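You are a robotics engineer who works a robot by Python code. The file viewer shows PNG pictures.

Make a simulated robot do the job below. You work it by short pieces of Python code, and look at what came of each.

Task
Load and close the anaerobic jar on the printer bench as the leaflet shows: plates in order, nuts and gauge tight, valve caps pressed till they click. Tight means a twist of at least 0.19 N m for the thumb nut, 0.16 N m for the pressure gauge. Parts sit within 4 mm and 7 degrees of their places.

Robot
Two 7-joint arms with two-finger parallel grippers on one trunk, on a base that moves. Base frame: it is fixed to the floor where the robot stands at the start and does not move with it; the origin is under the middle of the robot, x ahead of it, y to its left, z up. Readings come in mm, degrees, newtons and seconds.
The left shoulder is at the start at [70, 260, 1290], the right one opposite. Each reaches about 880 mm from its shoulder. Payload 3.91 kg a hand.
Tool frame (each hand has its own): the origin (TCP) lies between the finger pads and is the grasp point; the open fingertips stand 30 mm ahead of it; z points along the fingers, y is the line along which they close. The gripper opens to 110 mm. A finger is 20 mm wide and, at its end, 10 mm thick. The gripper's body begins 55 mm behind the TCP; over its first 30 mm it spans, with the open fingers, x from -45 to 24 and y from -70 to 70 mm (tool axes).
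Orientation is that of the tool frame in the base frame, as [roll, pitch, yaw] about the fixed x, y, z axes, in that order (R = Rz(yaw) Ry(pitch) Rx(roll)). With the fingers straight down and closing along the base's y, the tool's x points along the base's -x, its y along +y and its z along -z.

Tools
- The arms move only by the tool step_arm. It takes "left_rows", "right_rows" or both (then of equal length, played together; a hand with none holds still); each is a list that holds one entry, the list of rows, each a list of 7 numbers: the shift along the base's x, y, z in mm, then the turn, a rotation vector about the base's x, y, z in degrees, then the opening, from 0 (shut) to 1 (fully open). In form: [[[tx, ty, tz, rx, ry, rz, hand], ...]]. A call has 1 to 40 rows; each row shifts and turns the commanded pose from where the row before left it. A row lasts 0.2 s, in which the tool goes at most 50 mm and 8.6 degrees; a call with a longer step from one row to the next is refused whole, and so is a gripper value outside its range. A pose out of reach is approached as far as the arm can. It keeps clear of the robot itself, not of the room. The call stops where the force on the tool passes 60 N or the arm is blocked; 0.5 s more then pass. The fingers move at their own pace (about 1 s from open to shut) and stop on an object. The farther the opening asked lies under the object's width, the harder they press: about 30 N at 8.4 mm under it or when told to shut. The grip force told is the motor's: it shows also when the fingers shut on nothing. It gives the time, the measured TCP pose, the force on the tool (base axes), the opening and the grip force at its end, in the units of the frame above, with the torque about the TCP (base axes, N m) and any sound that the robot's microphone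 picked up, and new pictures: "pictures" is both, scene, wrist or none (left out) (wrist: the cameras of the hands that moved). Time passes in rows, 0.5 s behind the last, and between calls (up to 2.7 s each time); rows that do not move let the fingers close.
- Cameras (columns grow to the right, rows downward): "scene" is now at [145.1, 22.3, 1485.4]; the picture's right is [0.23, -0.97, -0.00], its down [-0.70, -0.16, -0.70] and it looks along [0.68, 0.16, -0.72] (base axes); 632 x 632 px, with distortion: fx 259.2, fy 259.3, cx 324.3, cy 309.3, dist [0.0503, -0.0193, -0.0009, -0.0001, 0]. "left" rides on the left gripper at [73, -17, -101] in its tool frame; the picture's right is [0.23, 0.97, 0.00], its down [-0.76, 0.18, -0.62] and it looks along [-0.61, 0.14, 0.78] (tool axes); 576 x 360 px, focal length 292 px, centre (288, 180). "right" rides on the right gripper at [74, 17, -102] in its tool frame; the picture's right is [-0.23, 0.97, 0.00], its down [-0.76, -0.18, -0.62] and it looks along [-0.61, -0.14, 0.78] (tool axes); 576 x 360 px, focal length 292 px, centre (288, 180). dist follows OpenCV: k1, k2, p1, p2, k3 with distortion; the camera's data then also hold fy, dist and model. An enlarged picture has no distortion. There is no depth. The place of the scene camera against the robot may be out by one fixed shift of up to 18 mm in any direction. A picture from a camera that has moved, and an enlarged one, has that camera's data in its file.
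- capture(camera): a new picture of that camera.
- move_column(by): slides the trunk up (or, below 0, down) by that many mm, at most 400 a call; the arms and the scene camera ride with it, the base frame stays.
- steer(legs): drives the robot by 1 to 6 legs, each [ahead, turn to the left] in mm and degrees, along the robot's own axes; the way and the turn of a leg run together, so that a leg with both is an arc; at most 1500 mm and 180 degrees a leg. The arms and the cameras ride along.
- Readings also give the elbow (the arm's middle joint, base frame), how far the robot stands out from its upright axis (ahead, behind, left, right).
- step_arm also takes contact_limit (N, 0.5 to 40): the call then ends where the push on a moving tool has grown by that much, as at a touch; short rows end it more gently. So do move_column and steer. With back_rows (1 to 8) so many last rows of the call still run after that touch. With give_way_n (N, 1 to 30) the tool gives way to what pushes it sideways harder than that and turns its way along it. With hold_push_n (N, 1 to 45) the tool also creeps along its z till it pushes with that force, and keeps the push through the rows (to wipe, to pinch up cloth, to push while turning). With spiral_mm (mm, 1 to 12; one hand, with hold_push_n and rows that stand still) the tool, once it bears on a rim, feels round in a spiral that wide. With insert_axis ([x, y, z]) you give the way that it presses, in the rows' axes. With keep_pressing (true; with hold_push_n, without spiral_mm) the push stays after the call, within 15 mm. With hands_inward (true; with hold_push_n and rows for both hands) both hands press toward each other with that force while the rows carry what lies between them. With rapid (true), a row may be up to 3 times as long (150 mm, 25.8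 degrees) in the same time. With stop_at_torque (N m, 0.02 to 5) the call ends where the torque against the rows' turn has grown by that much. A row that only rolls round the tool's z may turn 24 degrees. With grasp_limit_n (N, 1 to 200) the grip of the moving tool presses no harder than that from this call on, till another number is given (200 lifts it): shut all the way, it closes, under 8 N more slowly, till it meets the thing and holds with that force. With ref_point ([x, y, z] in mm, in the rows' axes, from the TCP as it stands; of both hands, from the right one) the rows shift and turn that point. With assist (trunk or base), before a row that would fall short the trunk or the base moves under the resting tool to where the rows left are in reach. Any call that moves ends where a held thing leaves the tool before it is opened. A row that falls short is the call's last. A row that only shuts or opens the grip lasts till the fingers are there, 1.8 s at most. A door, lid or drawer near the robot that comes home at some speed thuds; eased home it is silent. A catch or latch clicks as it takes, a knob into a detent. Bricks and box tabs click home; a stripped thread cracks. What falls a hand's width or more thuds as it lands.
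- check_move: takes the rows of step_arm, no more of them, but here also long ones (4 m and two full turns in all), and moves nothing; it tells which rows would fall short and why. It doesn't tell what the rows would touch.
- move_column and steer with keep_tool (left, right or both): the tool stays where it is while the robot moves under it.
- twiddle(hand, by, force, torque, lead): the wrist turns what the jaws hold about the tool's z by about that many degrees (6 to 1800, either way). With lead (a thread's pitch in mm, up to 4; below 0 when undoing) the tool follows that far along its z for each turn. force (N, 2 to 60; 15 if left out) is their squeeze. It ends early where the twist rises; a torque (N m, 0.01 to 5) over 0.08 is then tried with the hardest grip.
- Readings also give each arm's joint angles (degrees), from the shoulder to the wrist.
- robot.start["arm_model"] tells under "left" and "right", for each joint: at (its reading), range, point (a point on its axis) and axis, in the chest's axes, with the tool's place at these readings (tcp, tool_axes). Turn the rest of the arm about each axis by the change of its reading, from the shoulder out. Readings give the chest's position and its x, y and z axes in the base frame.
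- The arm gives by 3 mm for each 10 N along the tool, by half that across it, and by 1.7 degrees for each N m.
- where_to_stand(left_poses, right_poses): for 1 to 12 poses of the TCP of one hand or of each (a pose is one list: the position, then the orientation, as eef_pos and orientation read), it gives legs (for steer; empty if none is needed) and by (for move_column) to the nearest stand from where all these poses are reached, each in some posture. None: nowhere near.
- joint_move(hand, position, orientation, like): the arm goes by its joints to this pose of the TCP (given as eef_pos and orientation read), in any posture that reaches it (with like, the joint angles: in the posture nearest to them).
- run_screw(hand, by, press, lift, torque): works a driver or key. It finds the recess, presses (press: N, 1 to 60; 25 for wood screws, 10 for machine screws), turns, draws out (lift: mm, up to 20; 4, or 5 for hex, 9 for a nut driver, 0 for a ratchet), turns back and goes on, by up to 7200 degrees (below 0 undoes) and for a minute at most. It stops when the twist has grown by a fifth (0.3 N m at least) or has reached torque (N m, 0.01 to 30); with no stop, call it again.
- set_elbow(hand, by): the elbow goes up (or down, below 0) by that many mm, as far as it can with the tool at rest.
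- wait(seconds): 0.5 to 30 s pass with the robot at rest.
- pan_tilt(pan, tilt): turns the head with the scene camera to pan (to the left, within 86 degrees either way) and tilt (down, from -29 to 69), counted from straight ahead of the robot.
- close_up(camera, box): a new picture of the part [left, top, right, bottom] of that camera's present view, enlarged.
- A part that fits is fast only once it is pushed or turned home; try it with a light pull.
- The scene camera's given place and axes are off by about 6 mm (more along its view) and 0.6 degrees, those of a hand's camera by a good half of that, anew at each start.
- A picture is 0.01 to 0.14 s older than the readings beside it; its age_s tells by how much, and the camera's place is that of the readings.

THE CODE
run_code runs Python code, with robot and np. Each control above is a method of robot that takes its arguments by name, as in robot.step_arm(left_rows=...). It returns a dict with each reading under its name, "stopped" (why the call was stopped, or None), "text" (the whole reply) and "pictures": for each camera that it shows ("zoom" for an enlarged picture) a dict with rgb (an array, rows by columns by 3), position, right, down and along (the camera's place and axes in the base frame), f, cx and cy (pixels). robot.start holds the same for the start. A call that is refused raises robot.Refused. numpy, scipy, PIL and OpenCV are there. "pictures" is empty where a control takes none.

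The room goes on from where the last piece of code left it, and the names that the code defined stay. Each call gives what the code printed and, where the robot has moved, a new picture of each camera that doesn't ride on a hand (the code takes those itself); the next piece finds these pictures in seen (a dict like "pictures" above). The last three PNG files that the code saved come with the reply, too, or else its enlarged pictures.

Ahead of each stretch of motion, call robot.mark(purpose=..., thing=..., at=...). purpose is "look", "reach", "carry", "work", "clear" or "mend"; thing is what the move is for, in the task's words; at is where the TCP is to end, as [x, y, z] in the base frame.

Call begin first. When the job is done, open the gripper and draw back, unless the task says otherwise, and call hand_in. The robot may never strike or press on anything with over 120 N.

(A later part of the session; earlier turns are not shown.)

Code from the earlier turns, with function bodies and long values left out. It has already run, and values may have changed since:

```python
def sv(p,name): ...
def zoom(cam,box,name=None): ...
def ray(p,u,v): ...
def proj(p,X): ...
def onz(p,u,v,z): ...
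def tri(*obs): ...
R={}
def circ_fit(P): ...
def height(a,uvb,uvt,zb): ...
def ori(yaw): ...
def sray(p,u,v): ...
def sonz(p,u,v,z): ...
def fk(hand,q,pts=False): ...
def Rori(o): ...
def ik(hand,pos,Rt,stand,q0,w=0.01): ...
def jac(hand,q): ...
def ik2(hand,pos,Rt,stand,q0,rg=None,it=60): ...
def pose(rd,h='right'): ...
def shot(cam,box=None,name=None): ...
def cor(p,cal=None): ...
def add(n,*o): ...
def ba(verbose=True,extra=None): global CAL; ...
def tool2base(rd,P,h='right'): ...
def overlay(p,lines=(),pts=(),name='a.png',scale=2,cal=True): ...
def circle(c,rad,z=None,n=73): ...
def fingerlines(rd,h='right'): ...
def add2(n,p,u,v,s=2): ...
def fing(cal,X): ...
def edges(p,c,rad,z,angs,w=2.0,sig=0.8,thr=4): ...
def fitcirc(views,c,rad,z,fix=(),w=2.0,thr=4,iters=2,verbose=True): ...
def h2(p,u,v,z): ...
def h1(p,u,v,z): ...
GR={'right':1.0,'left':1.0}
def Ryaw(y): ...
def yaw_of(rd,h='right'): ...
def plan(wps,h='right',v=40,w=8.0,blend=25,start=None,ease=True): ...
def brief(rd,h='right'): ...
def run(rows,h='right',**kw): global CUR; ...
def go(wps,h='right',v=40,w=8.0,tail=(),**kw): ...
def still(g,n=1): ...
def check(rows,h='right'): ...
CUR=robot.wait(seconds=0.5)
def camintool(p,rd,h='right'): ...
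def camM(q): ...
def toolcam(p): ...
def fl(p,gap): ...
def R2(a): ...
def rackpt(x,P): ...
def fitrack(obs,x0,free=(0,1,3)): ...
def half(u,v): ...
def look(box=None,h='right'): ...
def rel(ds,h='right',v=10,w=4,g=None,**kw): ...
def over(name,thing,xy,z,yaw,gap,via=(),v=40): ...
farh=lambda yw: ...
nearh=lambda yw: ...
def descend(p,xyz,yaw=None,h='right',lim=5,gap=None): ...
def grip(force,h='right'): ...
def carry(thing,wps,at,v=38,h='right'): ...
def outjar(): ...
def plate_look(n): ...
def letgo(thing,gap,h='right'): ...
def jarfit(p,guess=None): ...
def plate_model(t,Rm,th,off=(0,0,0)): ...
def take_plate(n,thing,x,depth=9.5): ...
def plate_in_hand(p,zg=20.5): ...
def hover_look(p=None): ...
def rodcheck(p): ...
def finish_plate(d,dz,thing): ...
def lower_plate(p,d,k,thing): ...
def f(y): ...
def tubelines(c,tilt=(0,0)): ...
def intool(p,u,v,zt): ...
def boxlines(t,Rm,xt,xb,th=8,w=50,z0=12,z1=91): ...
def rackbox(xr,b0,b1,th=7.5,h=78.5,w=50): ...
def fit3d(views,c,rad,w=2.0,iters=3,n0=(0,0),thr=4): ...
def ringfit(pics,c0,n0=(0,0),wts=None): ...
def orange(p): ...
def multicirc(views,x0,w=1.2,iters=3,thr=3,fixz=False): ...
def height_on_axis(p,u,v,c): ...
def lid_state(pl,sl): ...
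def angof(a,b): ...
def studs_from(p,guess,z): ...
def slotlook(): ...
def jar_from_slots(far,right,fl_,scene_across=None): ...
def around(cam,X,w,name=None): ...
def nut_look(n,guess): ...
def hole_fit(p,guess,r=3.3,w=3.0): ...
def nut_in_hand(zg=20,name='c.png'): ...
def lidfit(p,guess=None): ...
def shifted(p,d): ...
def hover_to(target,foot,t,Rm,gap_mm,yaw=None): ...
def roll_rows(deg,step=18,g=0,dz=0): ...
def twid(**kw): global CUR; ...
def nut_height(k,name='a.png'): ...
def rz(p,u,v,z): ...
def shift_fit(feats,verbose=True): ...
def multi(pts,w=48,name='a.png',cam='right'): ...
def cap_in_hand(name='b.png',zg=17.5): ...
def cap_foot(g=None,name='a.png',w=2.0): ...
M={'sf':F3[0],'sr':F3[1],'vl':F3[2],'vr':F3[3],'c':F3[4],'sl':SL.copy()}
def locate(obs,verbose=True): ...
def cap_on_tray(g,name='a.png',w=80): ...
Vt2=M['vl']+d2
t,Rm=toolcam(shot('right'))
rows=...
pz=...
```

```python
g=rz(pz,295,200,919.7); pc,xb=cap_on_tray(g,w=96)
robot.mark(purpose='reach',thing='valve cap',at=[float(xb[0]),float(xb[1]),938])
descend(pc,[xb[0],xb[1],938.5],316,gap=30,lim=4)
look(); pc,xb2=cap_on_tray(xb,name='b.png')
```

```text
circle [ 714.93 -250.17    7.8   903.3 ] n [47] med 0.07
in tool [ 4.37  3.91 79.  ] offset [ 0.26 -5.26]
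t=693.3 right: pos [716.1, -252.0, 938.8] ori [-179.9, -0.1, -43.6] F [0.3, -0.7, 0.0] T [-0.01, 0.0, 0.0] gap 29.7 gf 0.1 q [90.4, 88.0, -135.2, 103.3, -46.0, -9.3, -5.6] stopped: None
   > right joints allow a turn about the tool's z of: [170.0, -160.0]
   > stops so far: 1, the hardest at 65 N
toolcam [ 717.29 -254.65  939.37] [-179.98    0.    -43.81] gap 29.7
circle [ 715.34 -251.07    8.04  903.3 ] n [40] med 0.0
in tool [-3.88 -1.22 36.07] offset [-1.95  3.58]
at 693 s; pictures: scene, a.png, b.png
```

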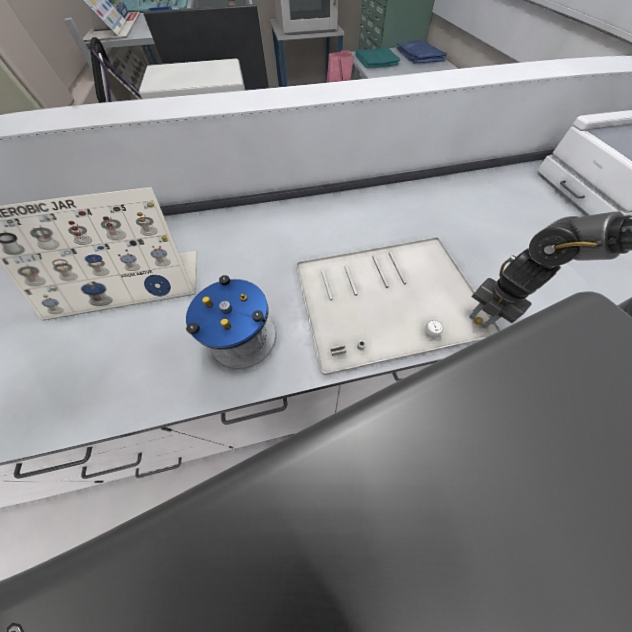

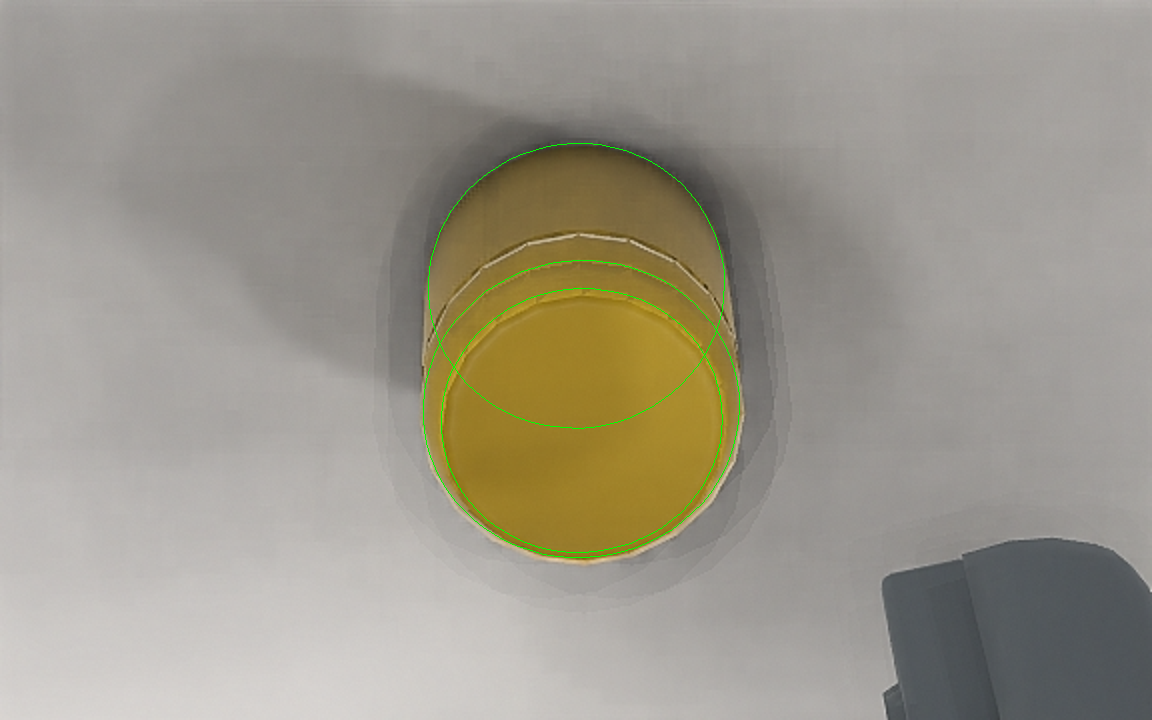

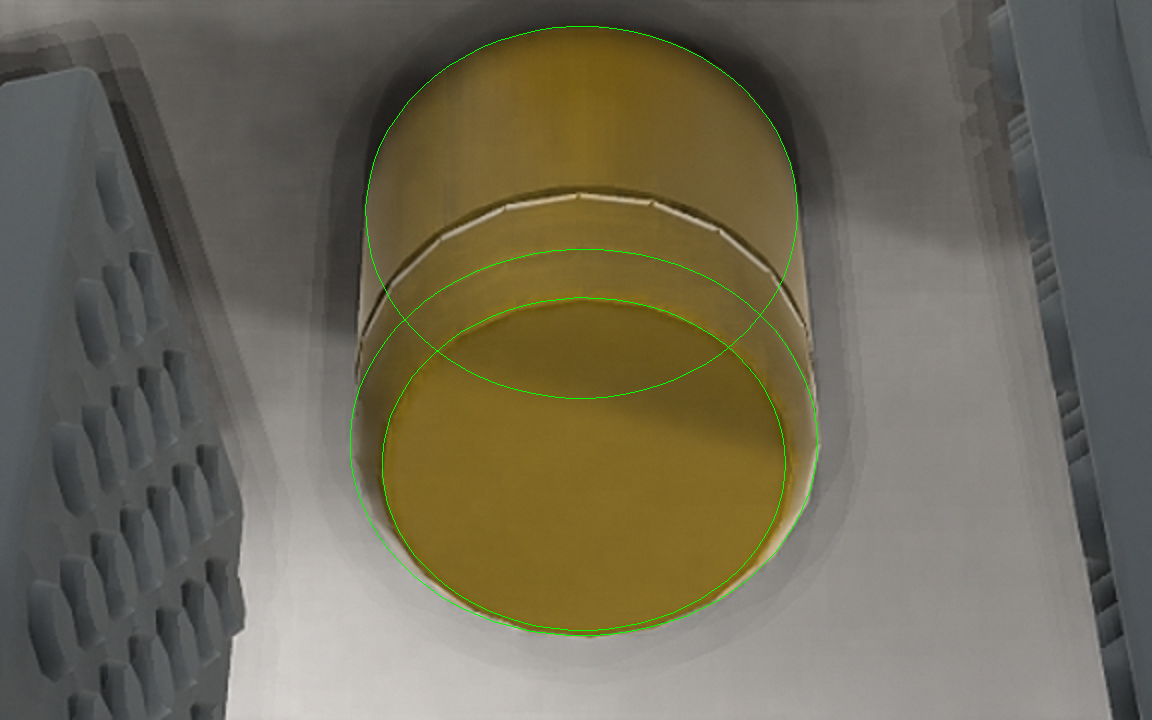

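```python
g=GR['right']
run([[-1.4,2.9,-0.5,0,0,0,g],[0,0,0,0,0,0,g],[0,0,0,0,0,0,0],[0,0,0,0,0,0,0]],grasp_limit_n=30)
t,Rm=toolcam(look()); print(t[2]-903.3); CAP=cap_foot([0,0,34.3])
pg=around('scene',np.r_[677,-118,915],40,'b.png')
```

```text
t=694.5 right: pos [715.1, -250.9, 938.2] ori [180.0, 0.1, -44.2] F [-0.1, -0.5, 0.4] T [-0.01, 0.0, 0.02] gap 14.9 gf 30.7 q [90.1, 87.9, -135.2, 103.8, -45.8, -9.8, -4.6] stopped: None
   > right joints allow a turn about the tool's z of: [170.0, -160.0]
   > stops so far: 1, the hardest at 65 N
toolcam [ 713.84 -250.28  936.62] [179.95  -0.02 -44.35] gap 14.9
33.322412939838046
circle [ 714.04 -250.58    7.92  902.32] n [37] med 0.02
cap foot in tool [ 0.34  0.04 34.3 ]
at 695 s; pictures: scene, a.png, b.png
```

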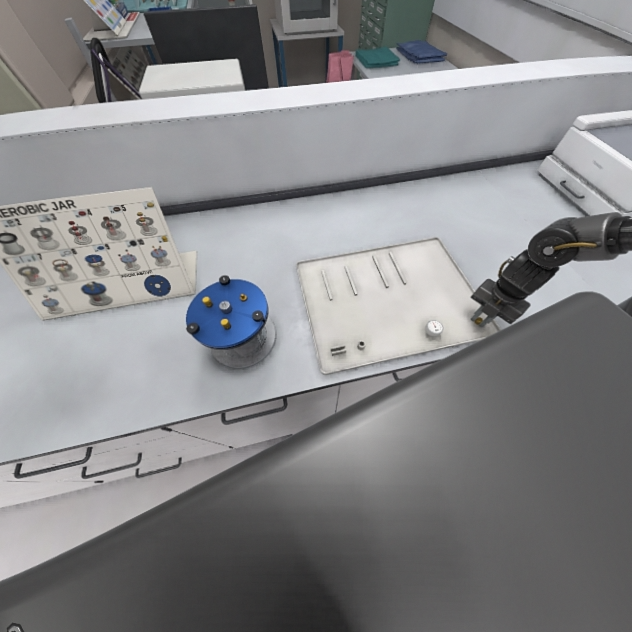

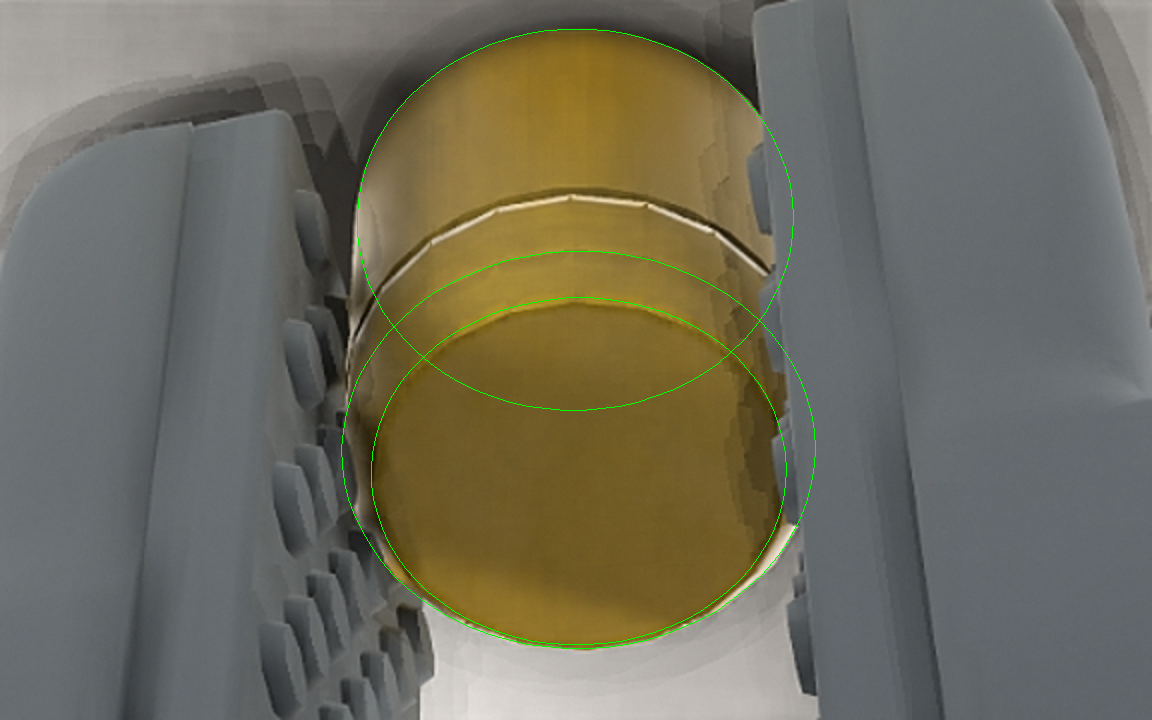

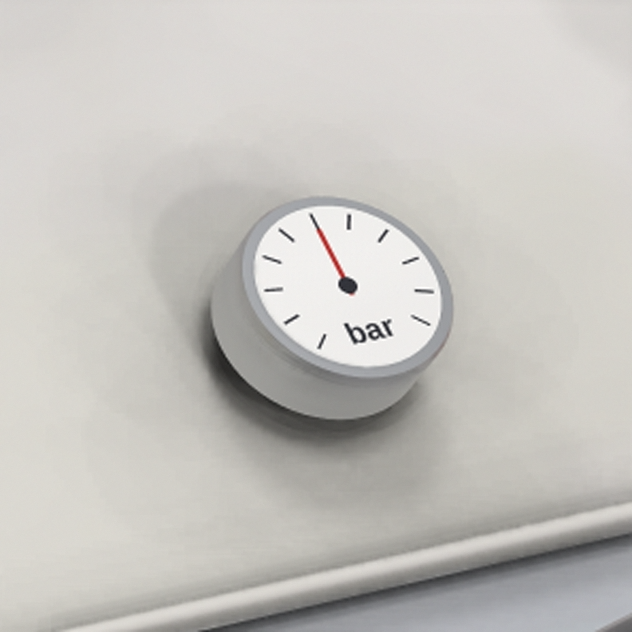

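```python
p0=shot('right',name='c.png'); R['gauge_scene']=pg
V=M['vr']
robot.mark(purpose='carry',thing='valve cap',at=[float(V[0]),float(V[1]),1096])
t,Rm=toolcam(shot('right'))
rows=plan([([714,-248,995],None,0),([690,0,1110],316,0),([658,330,1152],316,0),([V[0],V[1],1140],316,0)],v=40,start=(t,Rm))
rows+=[[0,0,-8,0,0,0,0],[0,0,-8,0,0,0,0],[0,0,-5,0,0,0,0],[0,0,-3,0,0,0,0]]
ck=robot.check_move(right_rows=[rows])['text']; print(ck)
if 'every row is in reach' in ck:
    run(rows)
    pf2=look(); t,Rm=toolcam(pf2); print('foot',t+Rm@CAP); sv(pf2,'b.png')
    Z2=multi([M['sf'],M['sr'],M['c'],M['vr']-[0,0,12]],w=48,name='a.png')
```

```text
every row is in reach
t=699.7 right: pos [652.7, 383.5, 1118.9] ori [-179.8, -0.2, -43.8] F [-0.5, 0.2, 0.2] T [-0.01, 0.0, 0.02] gap 14.9 gf 30.2 q [101.8, -1.7, -113.4, 85.3, -67.3, 13.4, 70.2] stopped: None
   > right joints allow a turn about the tool's z of: [100.0, -260.0]
   > stops so far: 1, the hardest at 65 N
toolcam [ 653.75  382.38 1118.88] [-179.94   -0.23  -43.89] gap 14.9
foot [ 654.09  382.05 1084.58]
at 700 s; pictures: scene, c.png, b.png, a.png
```

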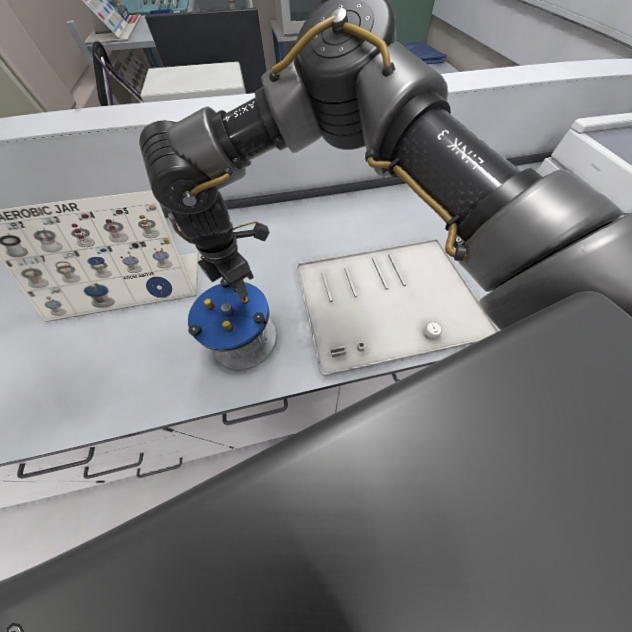

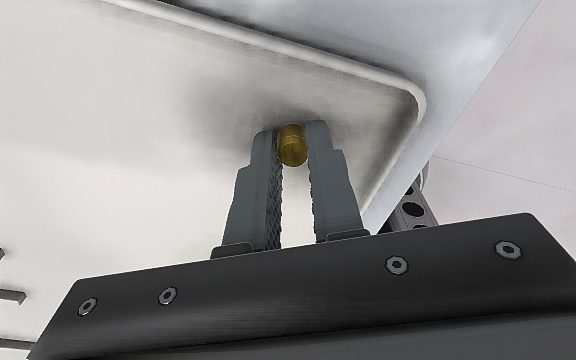

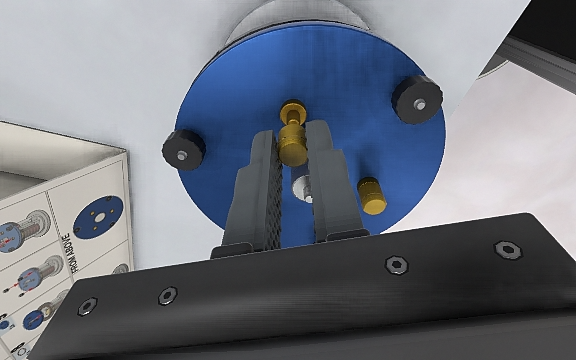

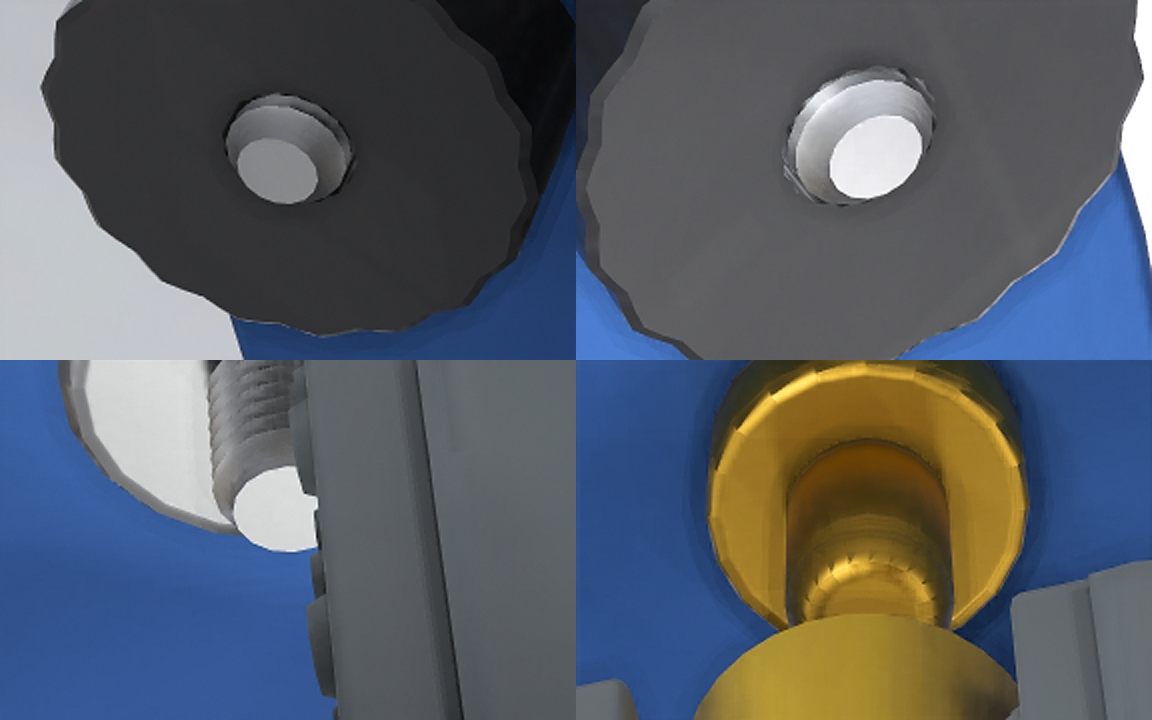

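```python
d2=locate([('sf',Z2[0],278,171),('sr',Z2[1],876-576,157),('c',Z2[2],290,508-360),('vr',Z2[3],870-576,612-360)])
Vt2=M['vr']+d2; foot=t+Rm@CAP; print(Vt2,foot,Vt2-foot)
pv=Z2[3]
overlay(pv,[circle(Vt2,7.8,Vt2[2]-11.9-0.3),circle(Vt2,3.9,Vt2[2]-11.9),circle(foot,7.92,foot[2]),circle(Vt2,2.2,Vt2[2])],name='c.png',scale=2)
```

```text
shift [ 1.13 -1.22 -0.4 ] res [0.69 0.35 0.62 0.41]
[ 654.22  381.09 1071.9 ] [ 654.09  382.05 1084.58] [  0.12  -0.96 -12.68]
at 700 s; pictures: c.png
```

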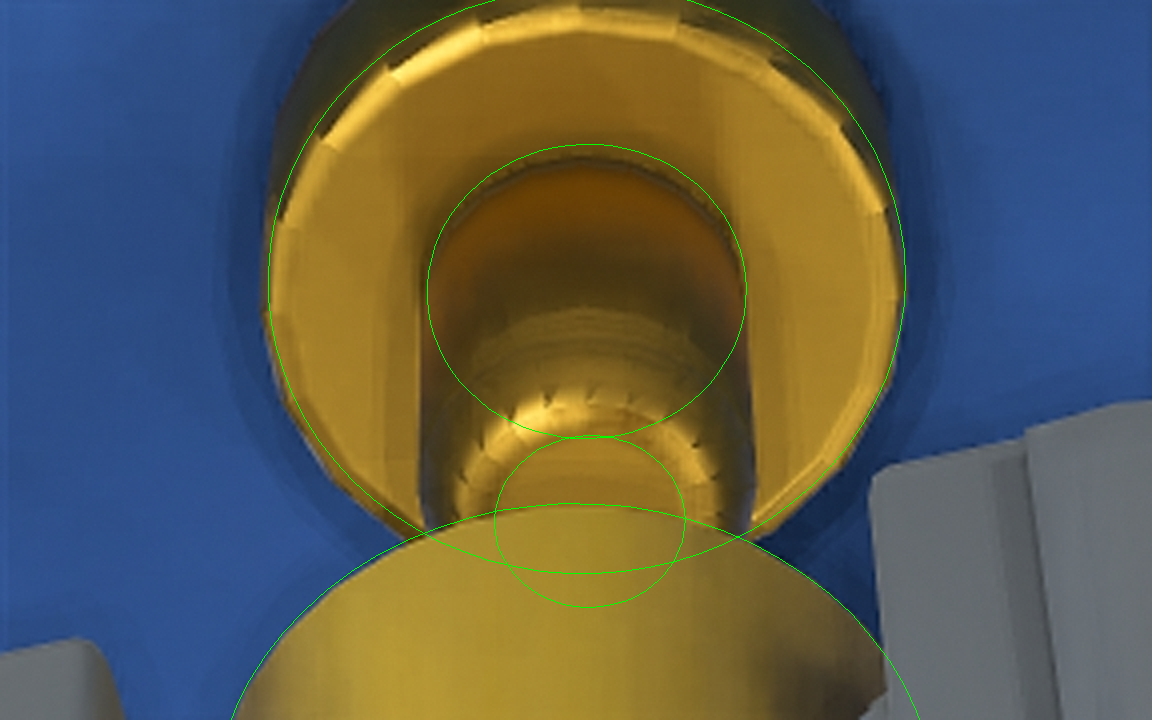

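```python
robot.mark(purpose='work',thing='valve cap',at=[652.9,382.6,1095])
rows=[[0.25,-0.9,-2,0,0,0,0],[0,0,-3,0,0,0,0],[0,0,-3,0,0,0,0]]+[[0,0,-2.35,0,0,0,0]]*5+[[0,0,-1.5,0,0,0,0]]*9
run(rows,contact_limit=22)
pf3=look(); pv=around('right',Vt2-[0,0,2],80,'b.png')
```

```text
t=703.5 right: pos [652.7, 382.0, 1092.2] ori [-179.4, -0.2, -43.9] F [1.3, 0.4, 18.2] T [0.01, -0.04, -0.01] gap 14.9 gf 29.4 q [98.8, -2.0, -114.6, 84.2, -66.1, 10.6, 69.8] stopped: None
   > right joints allow a turn about the tool's z of: [110.0, -260.0]
   > heard: snap
   > stops so far: 1, the hardest at 65 N
toolcam [ 652.2   382.48 1092.93] [-179.5    -0.3   -43.93] gap 14.9
at 704 s; pictures: scene, b.png
```

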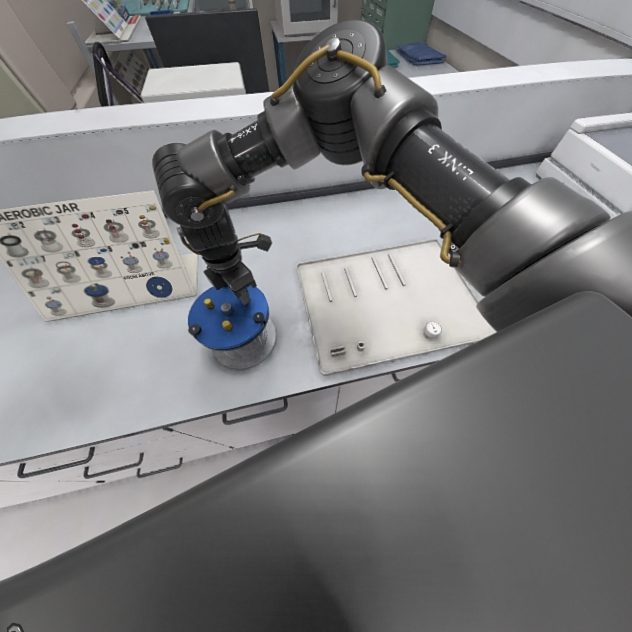

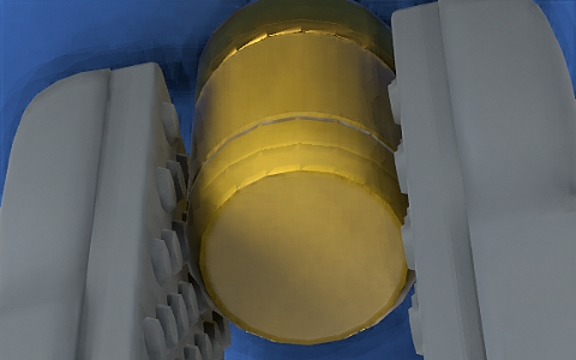

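```python
z0=CUR['right_eef_pos'][2]
run([[0,0,3.2,0,0,0,0],[0,0,3.2,0,0,0,0],[0,0,2.8,0,0,0,0]]+still(0,3)); print(CUR['right_mean force'])
pv=around('right',Vt2-[0,0,2],80,'b.png')
if CUR['right_mean force'][2]<-2 and CUR['right_eef_pos'][2]<z0+1:
    letgo('valve cap',30)
    ok=over('gauge','pressure gauge',(677,-118),992,375,66,via=[([653,382,1136],None,30),([660,310,1142],325,40),([677,-70,1060],370,66)],v=42)
    p=look(); sv(p,'b.png'); pj=around('scene',np.r_[620,410,1060],110,'c.png'); pz=around('right',np.r_[677,-118,922],144,'a.png')
```

```text
t=704.8 right: pos [652.8, 382.2, 1092.1] ori [-179.8, -0.2, -43.8] F [-1.0, -0.5, -2.8] T [0.03, -0.06, -0.04] gap 14.9 gf 30.1 q [98.9, -2.1, -114.5, 84.2, -66.3, 11.0, 69.6] stopped: None
   > right joints allow a turn about the tool's z of: [110.0, -260.0]
   > stops so far: 1, the hardest at 65 N
[-0.74, -0.51, -2.41]
t=705.4 right: pos [652.6, 383.2, 1094.4] ori [-179.8, -0.2, -43.8] F [-0.7, -0.1, -0.2] T [-0.01, -0.04, 0.0] gap 29.6 gf 0.0 q [99.0, -2.1, -114.4, 84.1, -66.4, 11.1, 69.6] stopped: None
   > right joints allow a turn about the tool's z of: [110.0, -260.0]
   > stops so far: 1, the hardest at 65 N
t=709.3 right: pos [679.0, -119.6, 992.3] ori [179.8, -0.2, 15.2] F [-0.5, -0.5, 0.4] T [0.01, 0.0, 0.02] gap 65.6 gf 0.2 q [85.7, 77.5, -121.8, 124.5, -59.6, -20.5, -34.2] stopped: None
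   > right joints allow a turn about the tool's z of: [200.0, -140.0]
   > stops so far: 1, the hardest at 65 N
toolcam [ 679.24 -121.38  992.33] [179.7    0.04  15.1 ] gap 65.6
at 709 s; pictures: scene, b.png, c.png, a.png
```

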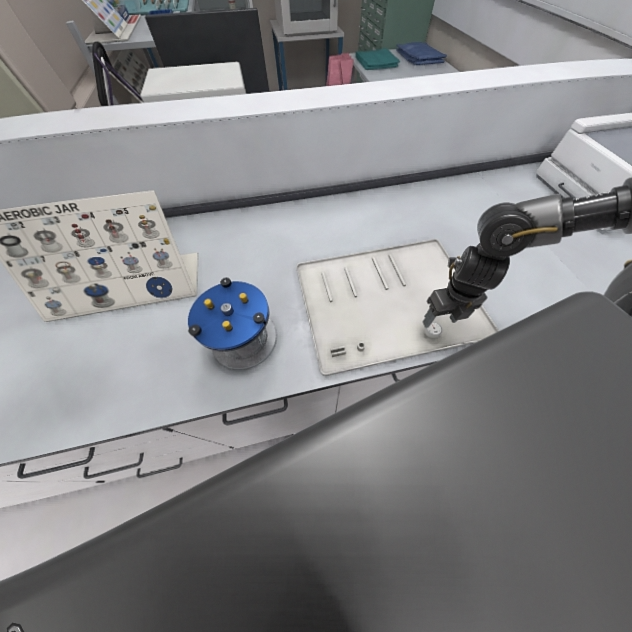

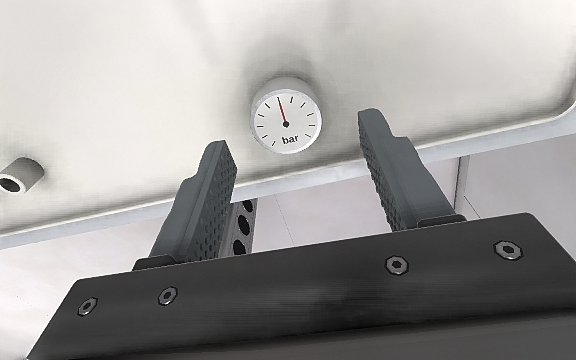

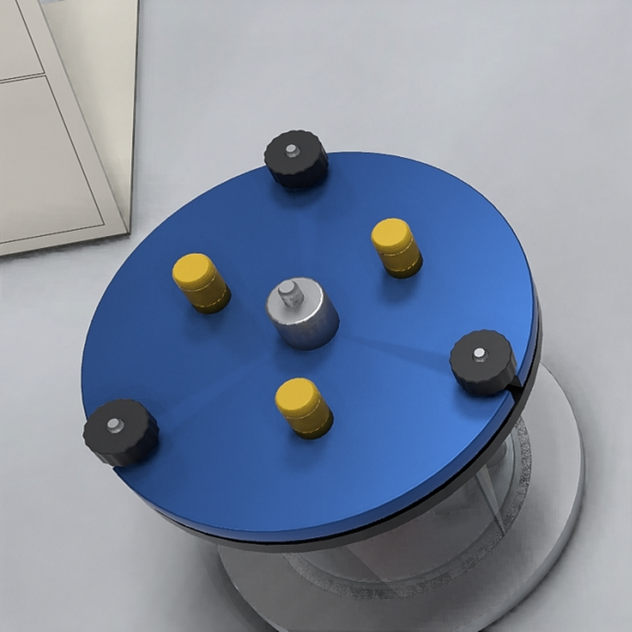

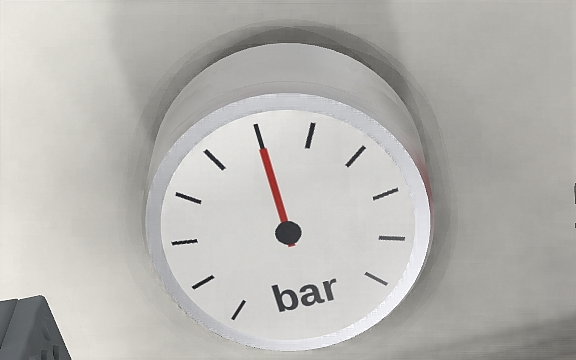

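```python
R['gauge1']=pz
print(tri([(R['gauge_scene'],348,286),(pz,288,233)]) if False else '')
def tri2(obs):
    A=np.zeros((3,3));b=np.zeros(3)
    for p,u,v in obs:
        o,d=ray(cor(p),u,v); d=d/np.linalg.norm(d); P=np.eye(3)-np.outer(d,d); A+=P; b+=P@o
    X=np.linalg.solve(A,b); 
    return X,[float(np.linalg.norm(np.cross(X-ray(cor(p),u,v)[0],ray(cor(p),u,v)[1]/np.linalg.norm(ray(cor(p),u,v)[1])))) for p,u,v in obs]
print(tri2([(R['gauge_scene'],348,286),(pz,288,233)]))
t,Rm=toolcam(pz); yw=np.degrees(np.arctan2(Rm[1,0],Rm[0,0]))
for z in (928,932,936):
    g=rz(pz,288,230,z)
    x=fitcirc([(pz,np.arange(yw+80,yw+280,3))],g,21.5,z,fix=('z',),w=2,iters=4,thr=1.0)
    zb=height_on_axis(pz,286,43,x[:2]+x[2]*Rm[:2,0])[2]; print('bottom of body',zb,'height',z-zb)
overlay(pz,[circle(x,x[2],x[3]),circle(x,x[2],zb)],name='a.png',scale=2)
```

```text
(array([ 675.29, -116.84,  934.14]), [1.1337787022290324, 1.1337787022290458])
circle [ 671.88 -117.8    22.05  928.  ] n [67] med 0.03
bottom of body 905.5342659514133 height 22.465734048586683
circle [ 673.97 -117.77   21.51  932.  ] n [67] med 0.03
bottom of body 910.0940047765243 height 21.905995223475657
circle [ 676.05 -117.74   20.97  936.  ] n [67] med 0.03
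bottom of body 914.637769232071 height 21.362230767928963
at 709 s; pictures: a.png
```

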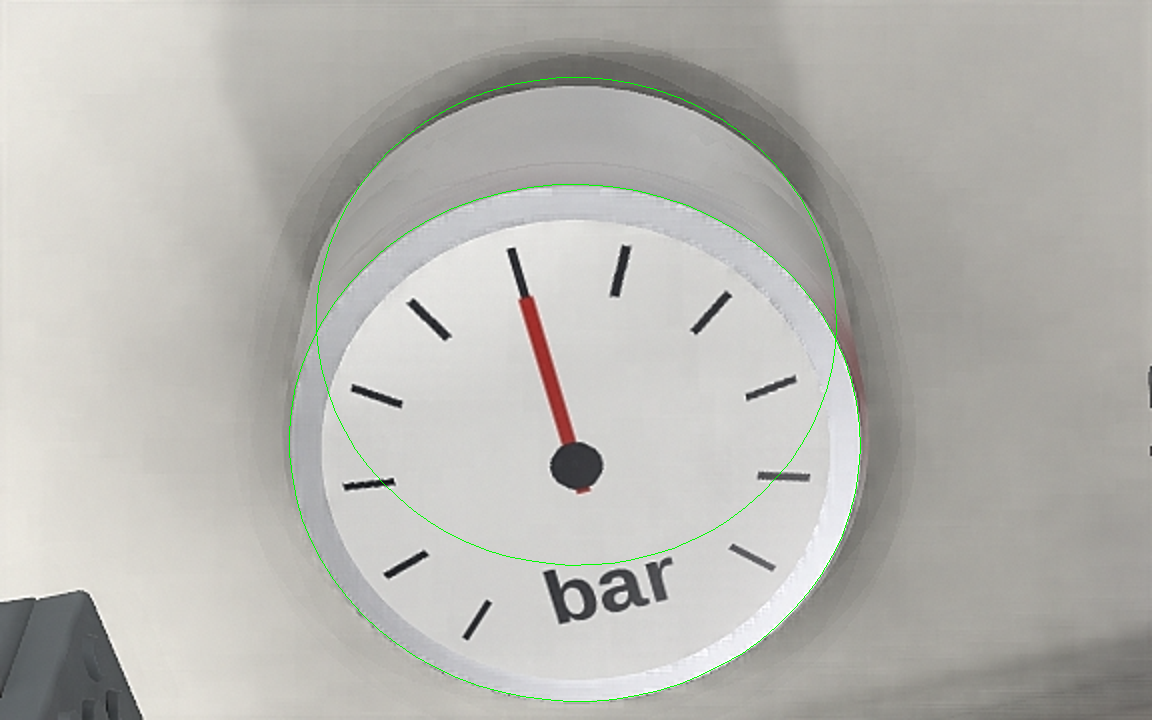

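```python
robot.mark(purpose='reach',thing='pressure gauge',at=[675,-117.8,947])
descend(pz,[675.0,-117.75,947.5],375,gap=58,lim=4)
p=look(); t,Rm=toolcam(p); pz2=around('right',np.r_[675,-117.8,928],160,'a.png'); R['gauge2']=pz2
yw=np.degrees(np.arctan2(Rm[1,0],Rm[0,0]))
for z in (931,934,937):
    g=np.r_[675+(z-934)*0.6,-117.8,z]
    x=fitcirc([(pz2,np.arange(yw+90,yw+270,3))],g,21.3,z,fix=('z',),w=2.5,iters=4,thr=1.0)
overlay(pz2,[circle(x,x[2],x[3])],name='a.png',scale=2)
```

```text
t=711.8 right: pos [673.1, -113.3, 947.4] ori [-179.7, -0.2, 15.2] F [0.5, -0.3, 0.1] T [0.02, 0.0, 0.01] gap 57.5 gf 0.1 q [76.0, 74.2, -120.6, 119.8, -51.0, -23.7, -37.9] stopped: None
   > right joints allow a turn about the tool's z of: [210.0, -130.0]
   > stops so far: 1, the hardest at 65 N
toolcam [ 673.06 -115.48  947.48] [-179.75   -0.12   15.18] gap 57.5
circle [ 673.06 -117.5    21.8   931.  ] n [60] med 0.03
circle [ 675.09 -117.34   21.24  934.  ] n [60] med 0.03
circle [ 677.1  -117.19   20.67  937.  ] n [60] med 0.03
at 712 s; pictures: scene, a.png
```

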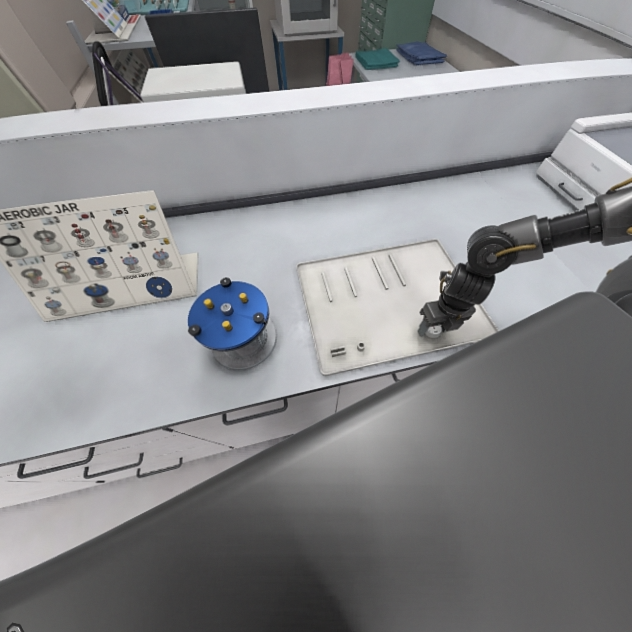

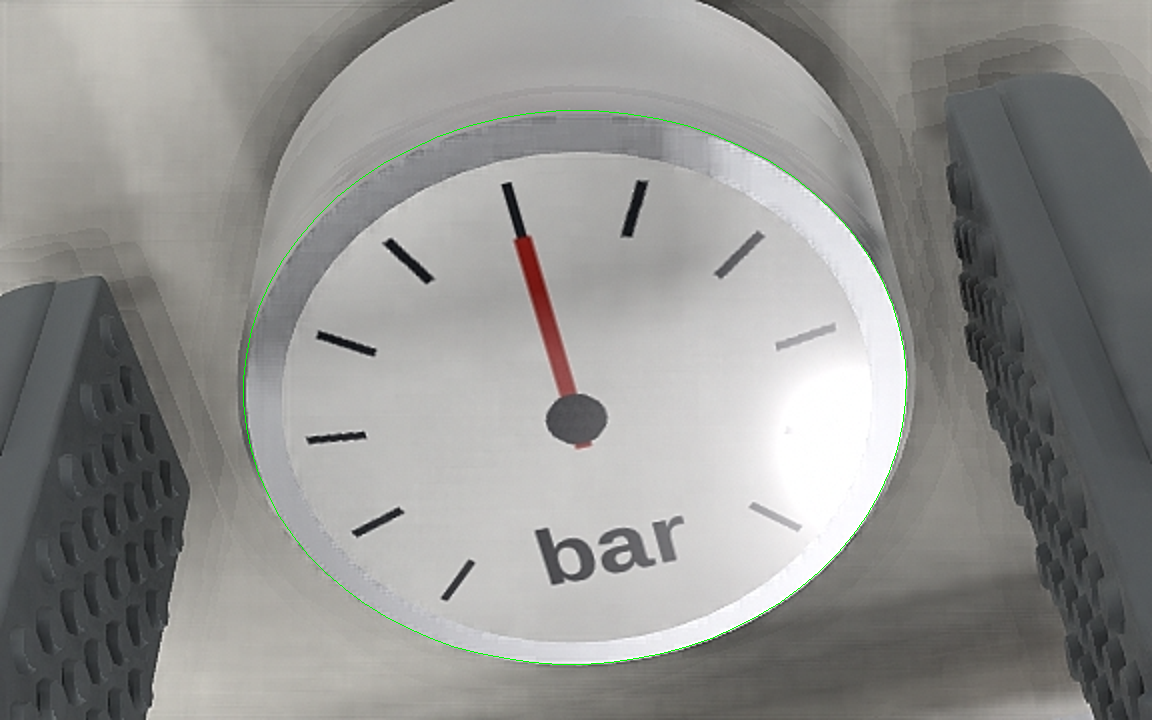

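```python
g=GR['right']
run([[2.0,-1.9,0,0,0,0,g],[0,0,0,0,0,0,g],[0,0,0,0,0,0,0],[0,0,0,0,0,0,0]],grasp_limit_n=22)
def gauge_in_hand(name='a.png',zg=13.5):
    t,Rm=toolcam(shot('right')); yw=np.degrees(np.arctan2(Rm[1,0],Rm[0,0])); G=t+Rm@[0,0,zg]
    p=around('right',t+Rm@[0,0,zg+6],176); t,Rm=toolcam(p)
    x=fitcirc([(p,np.arange(yw+110,yw+250,2))],G,21.24,G[2],fix=('z','r'),w=1.6,iters=4,thr=1.0,verbose=False)
    xi=fitcirc([(p,np.arange(0,360,3))],x,18.8,G[2],fix=('z',),w=0.8,iters=3,thr=1.0)
    xo=fitcirc([(p,np.r_[np.arange(yw+100,yw+260,2),np.arange(yw-50,yw+50,2)])],x,21.24,G[2],fix=('r',),w=0.7,iters=3,thr=1.0)
    overlay(p,[circle(xi,xi[2],xi[3]),circle(xo,xo[2],xo[3]),circle(xo,21.8,xo[3]-19)],name=name,scale=2)
    e=Rm.T@(xo[[0,1,3]]-t); print('gauge top in tool',e,'dial',Rm.T@(xi[[0,1,3]]-t)); return e
look(); e=gauge_in_hand()
```

```text
t=713.5 right: pos [675.6, -117.0, 947.6] ori [-179.7, -0.1, 15.2] F [0.0, 1.5, 0.1] T [0.03, 0.0, 0.03] gap 43.1 gf 20.7 q [75.9, 74.3, -120.5, 119.3, -51.0, -23.2, -38.4] stopped: None
   > right joints allow a turn about the tool's z of: [210.0, -130.0]
   > stops so far: 1, the hardest at 65 N
toolcam [ 675.37 -117.2   948.21] [-179.79    0.06   15.09] gap 43.1
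circle [ 674.21 -117.52   18.96  934.71] n [120] med 0.03
circle [ 674.24 -117.5    21.24  934.49] n [130] med 0.03
gauge top in tool [-1.15  0.05 13.72] dial [-1.18  0.06 13.5 ]
at 714 s; pictures: scene, a.png
```

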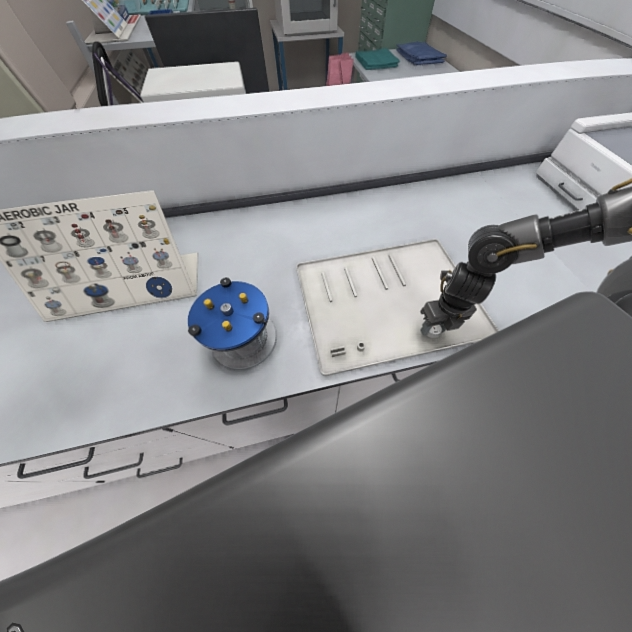

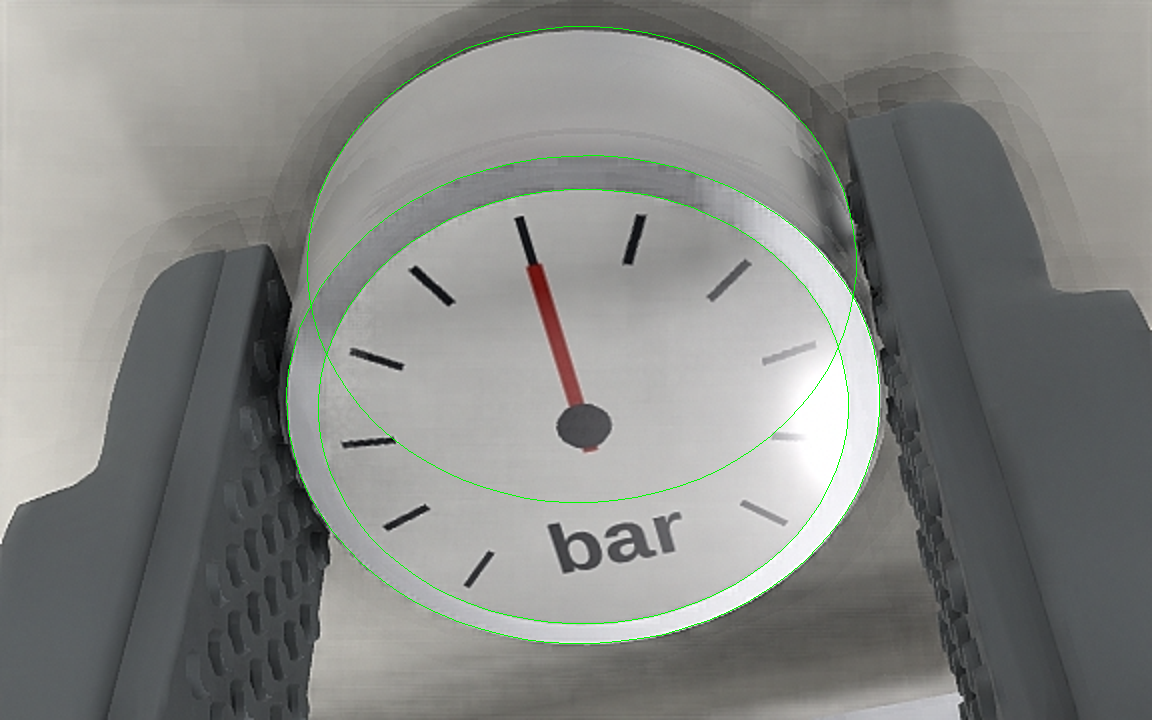

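```python
GA=np.array([e[0],e[1],e[2]+30.7])
V=M['c']; tg=V-Ryaw(437)@GA
robot.mark(purpose='carry',thing='pressure gauge',at=[float(tg[0]),float(tg[1]),1122])
t,Rm=toolcam(shot('right'))
rows=plan([([675,-116,1005],None,0),([655,110,1130],395,0),([626,360,1176],432,0),([tg[0],tg[1],1164],437,0)],v=40,start=(t,Rm))
rows+=[[0,0,-8,0,0,0,0],[0,0,-8,0,0,0,0],[0,0,-5,0,0,0,0],[0,0,-3,0,0,0,0]]
ck=robot.check_move(right_rows=[rows])['text']; print(ck)
if 'every row is in reach' in ck:
    run(rows)
    pf2=look(); t,Rm=toolcam(pf2); e2=gauge_in_hand('c.png'); print('foot',t+Rm@GA); sv(pf2,'b.png')
    Z2=multi([M['sf'],M['sl'],M['vl']+[0,0,5],M['c']-[0,0,25]],w=48,name='a.png')
```

```text
every row is in reach
t=718.4 right: pos [618.8, 414.6, 1138.9] ori [-179.5, -0.4, 76.8] F [-0.3, 0.3, -0.4] T [0.01, 0.03, 0.03] gap 43.1 gf 19.7 q [104.2, -7.2, -112.4, 83.0, -67.1, 16.9, -46.8] stopped: None
   > right joints allow a turn about the tool's z of: [220.0, -140.0]
   > stops so far: 1, the hardest at 65 N
toolcam [ 620.22  412.71 1137.96] [-179.69   -0.16   76.64] gap 43.1
circle [ 619.93  411.62   18.95 1124.46] n [117] med 0.04
circle [ 619.96  411.62   21.24 1124.22] n [129] med 0.05
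gauge top in tool [-1.16  0.07 13.73] dial [-1.17  0.05 13.5 ]
foot [ 619.8   411.76 1093.53]
at 718 s; pictures: scene, c.png, b.png, a.png
```

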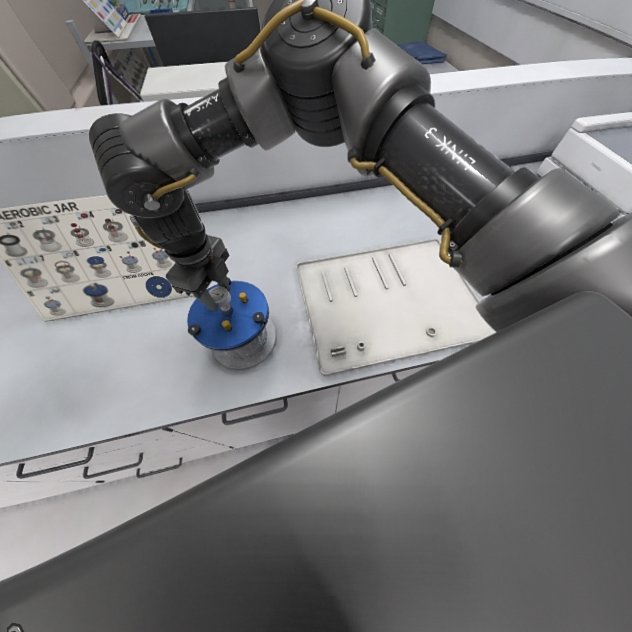

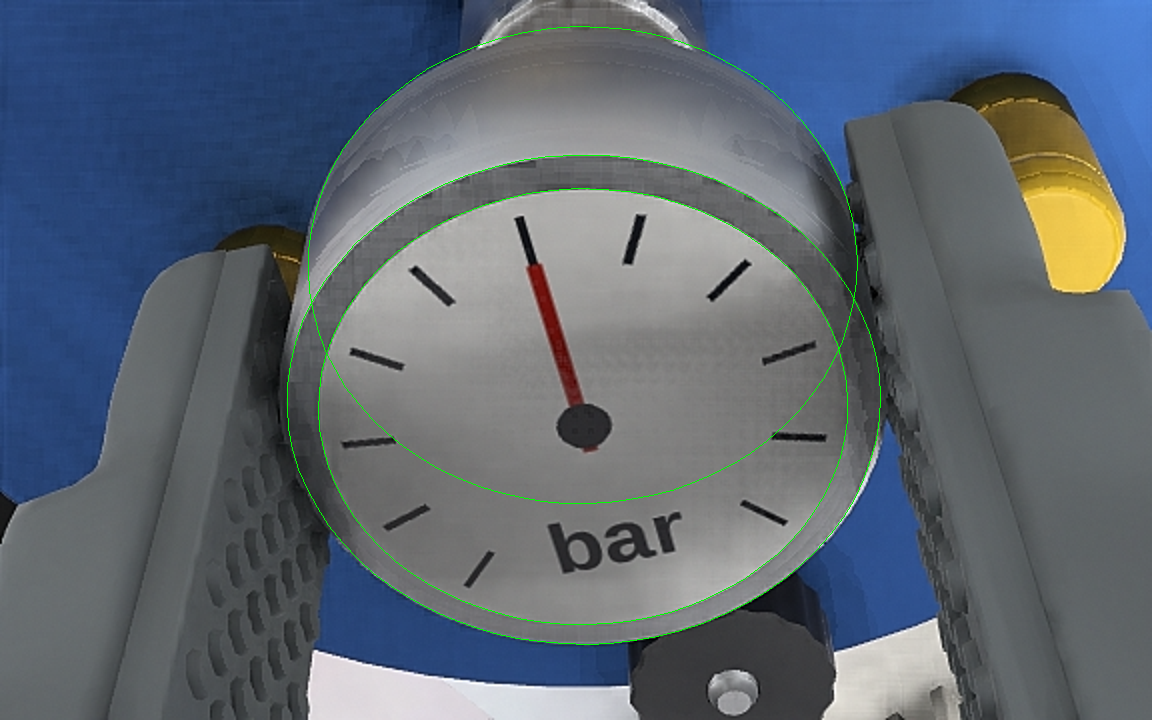

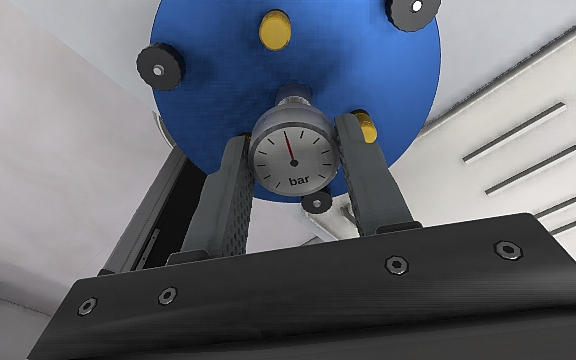

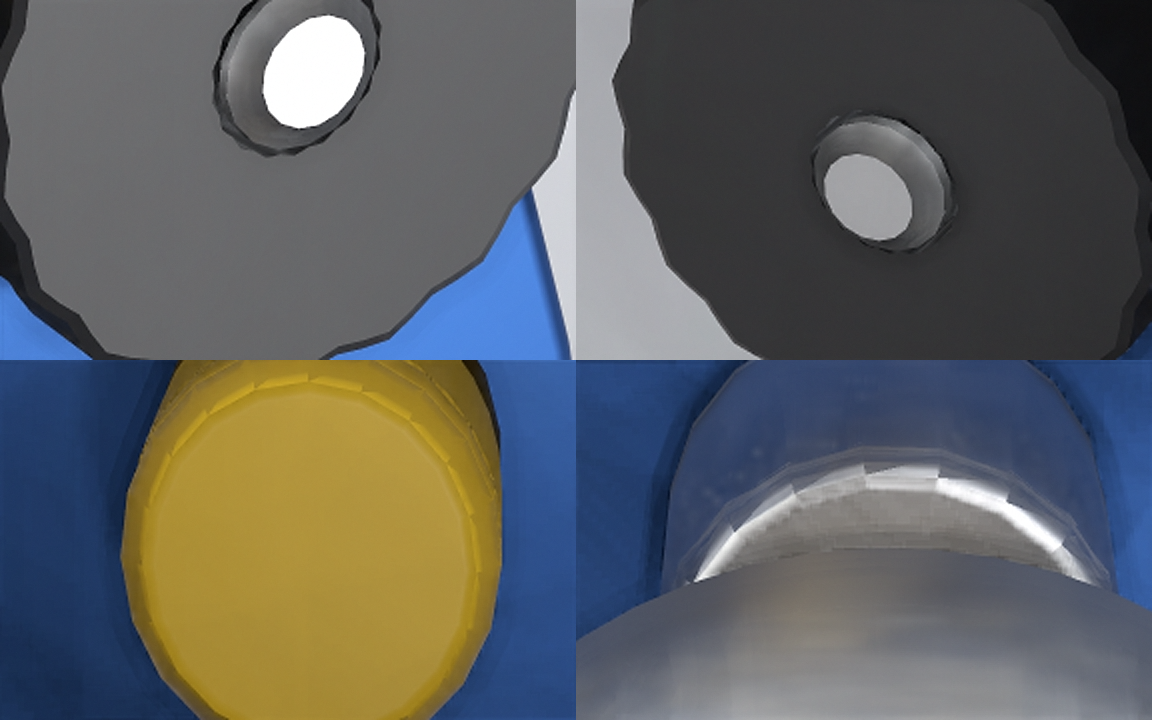

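```python
Z3=multi([M['sr']],w=48,name='a.png')
pr=around('scene',np.r_[675,-117.5,908],24,'b.png'); pgs=around('scene',np.r_[620,413,1090],50,'c.png')
```

```text
at 718 s; pictures: a.png, b.png, c.png
```

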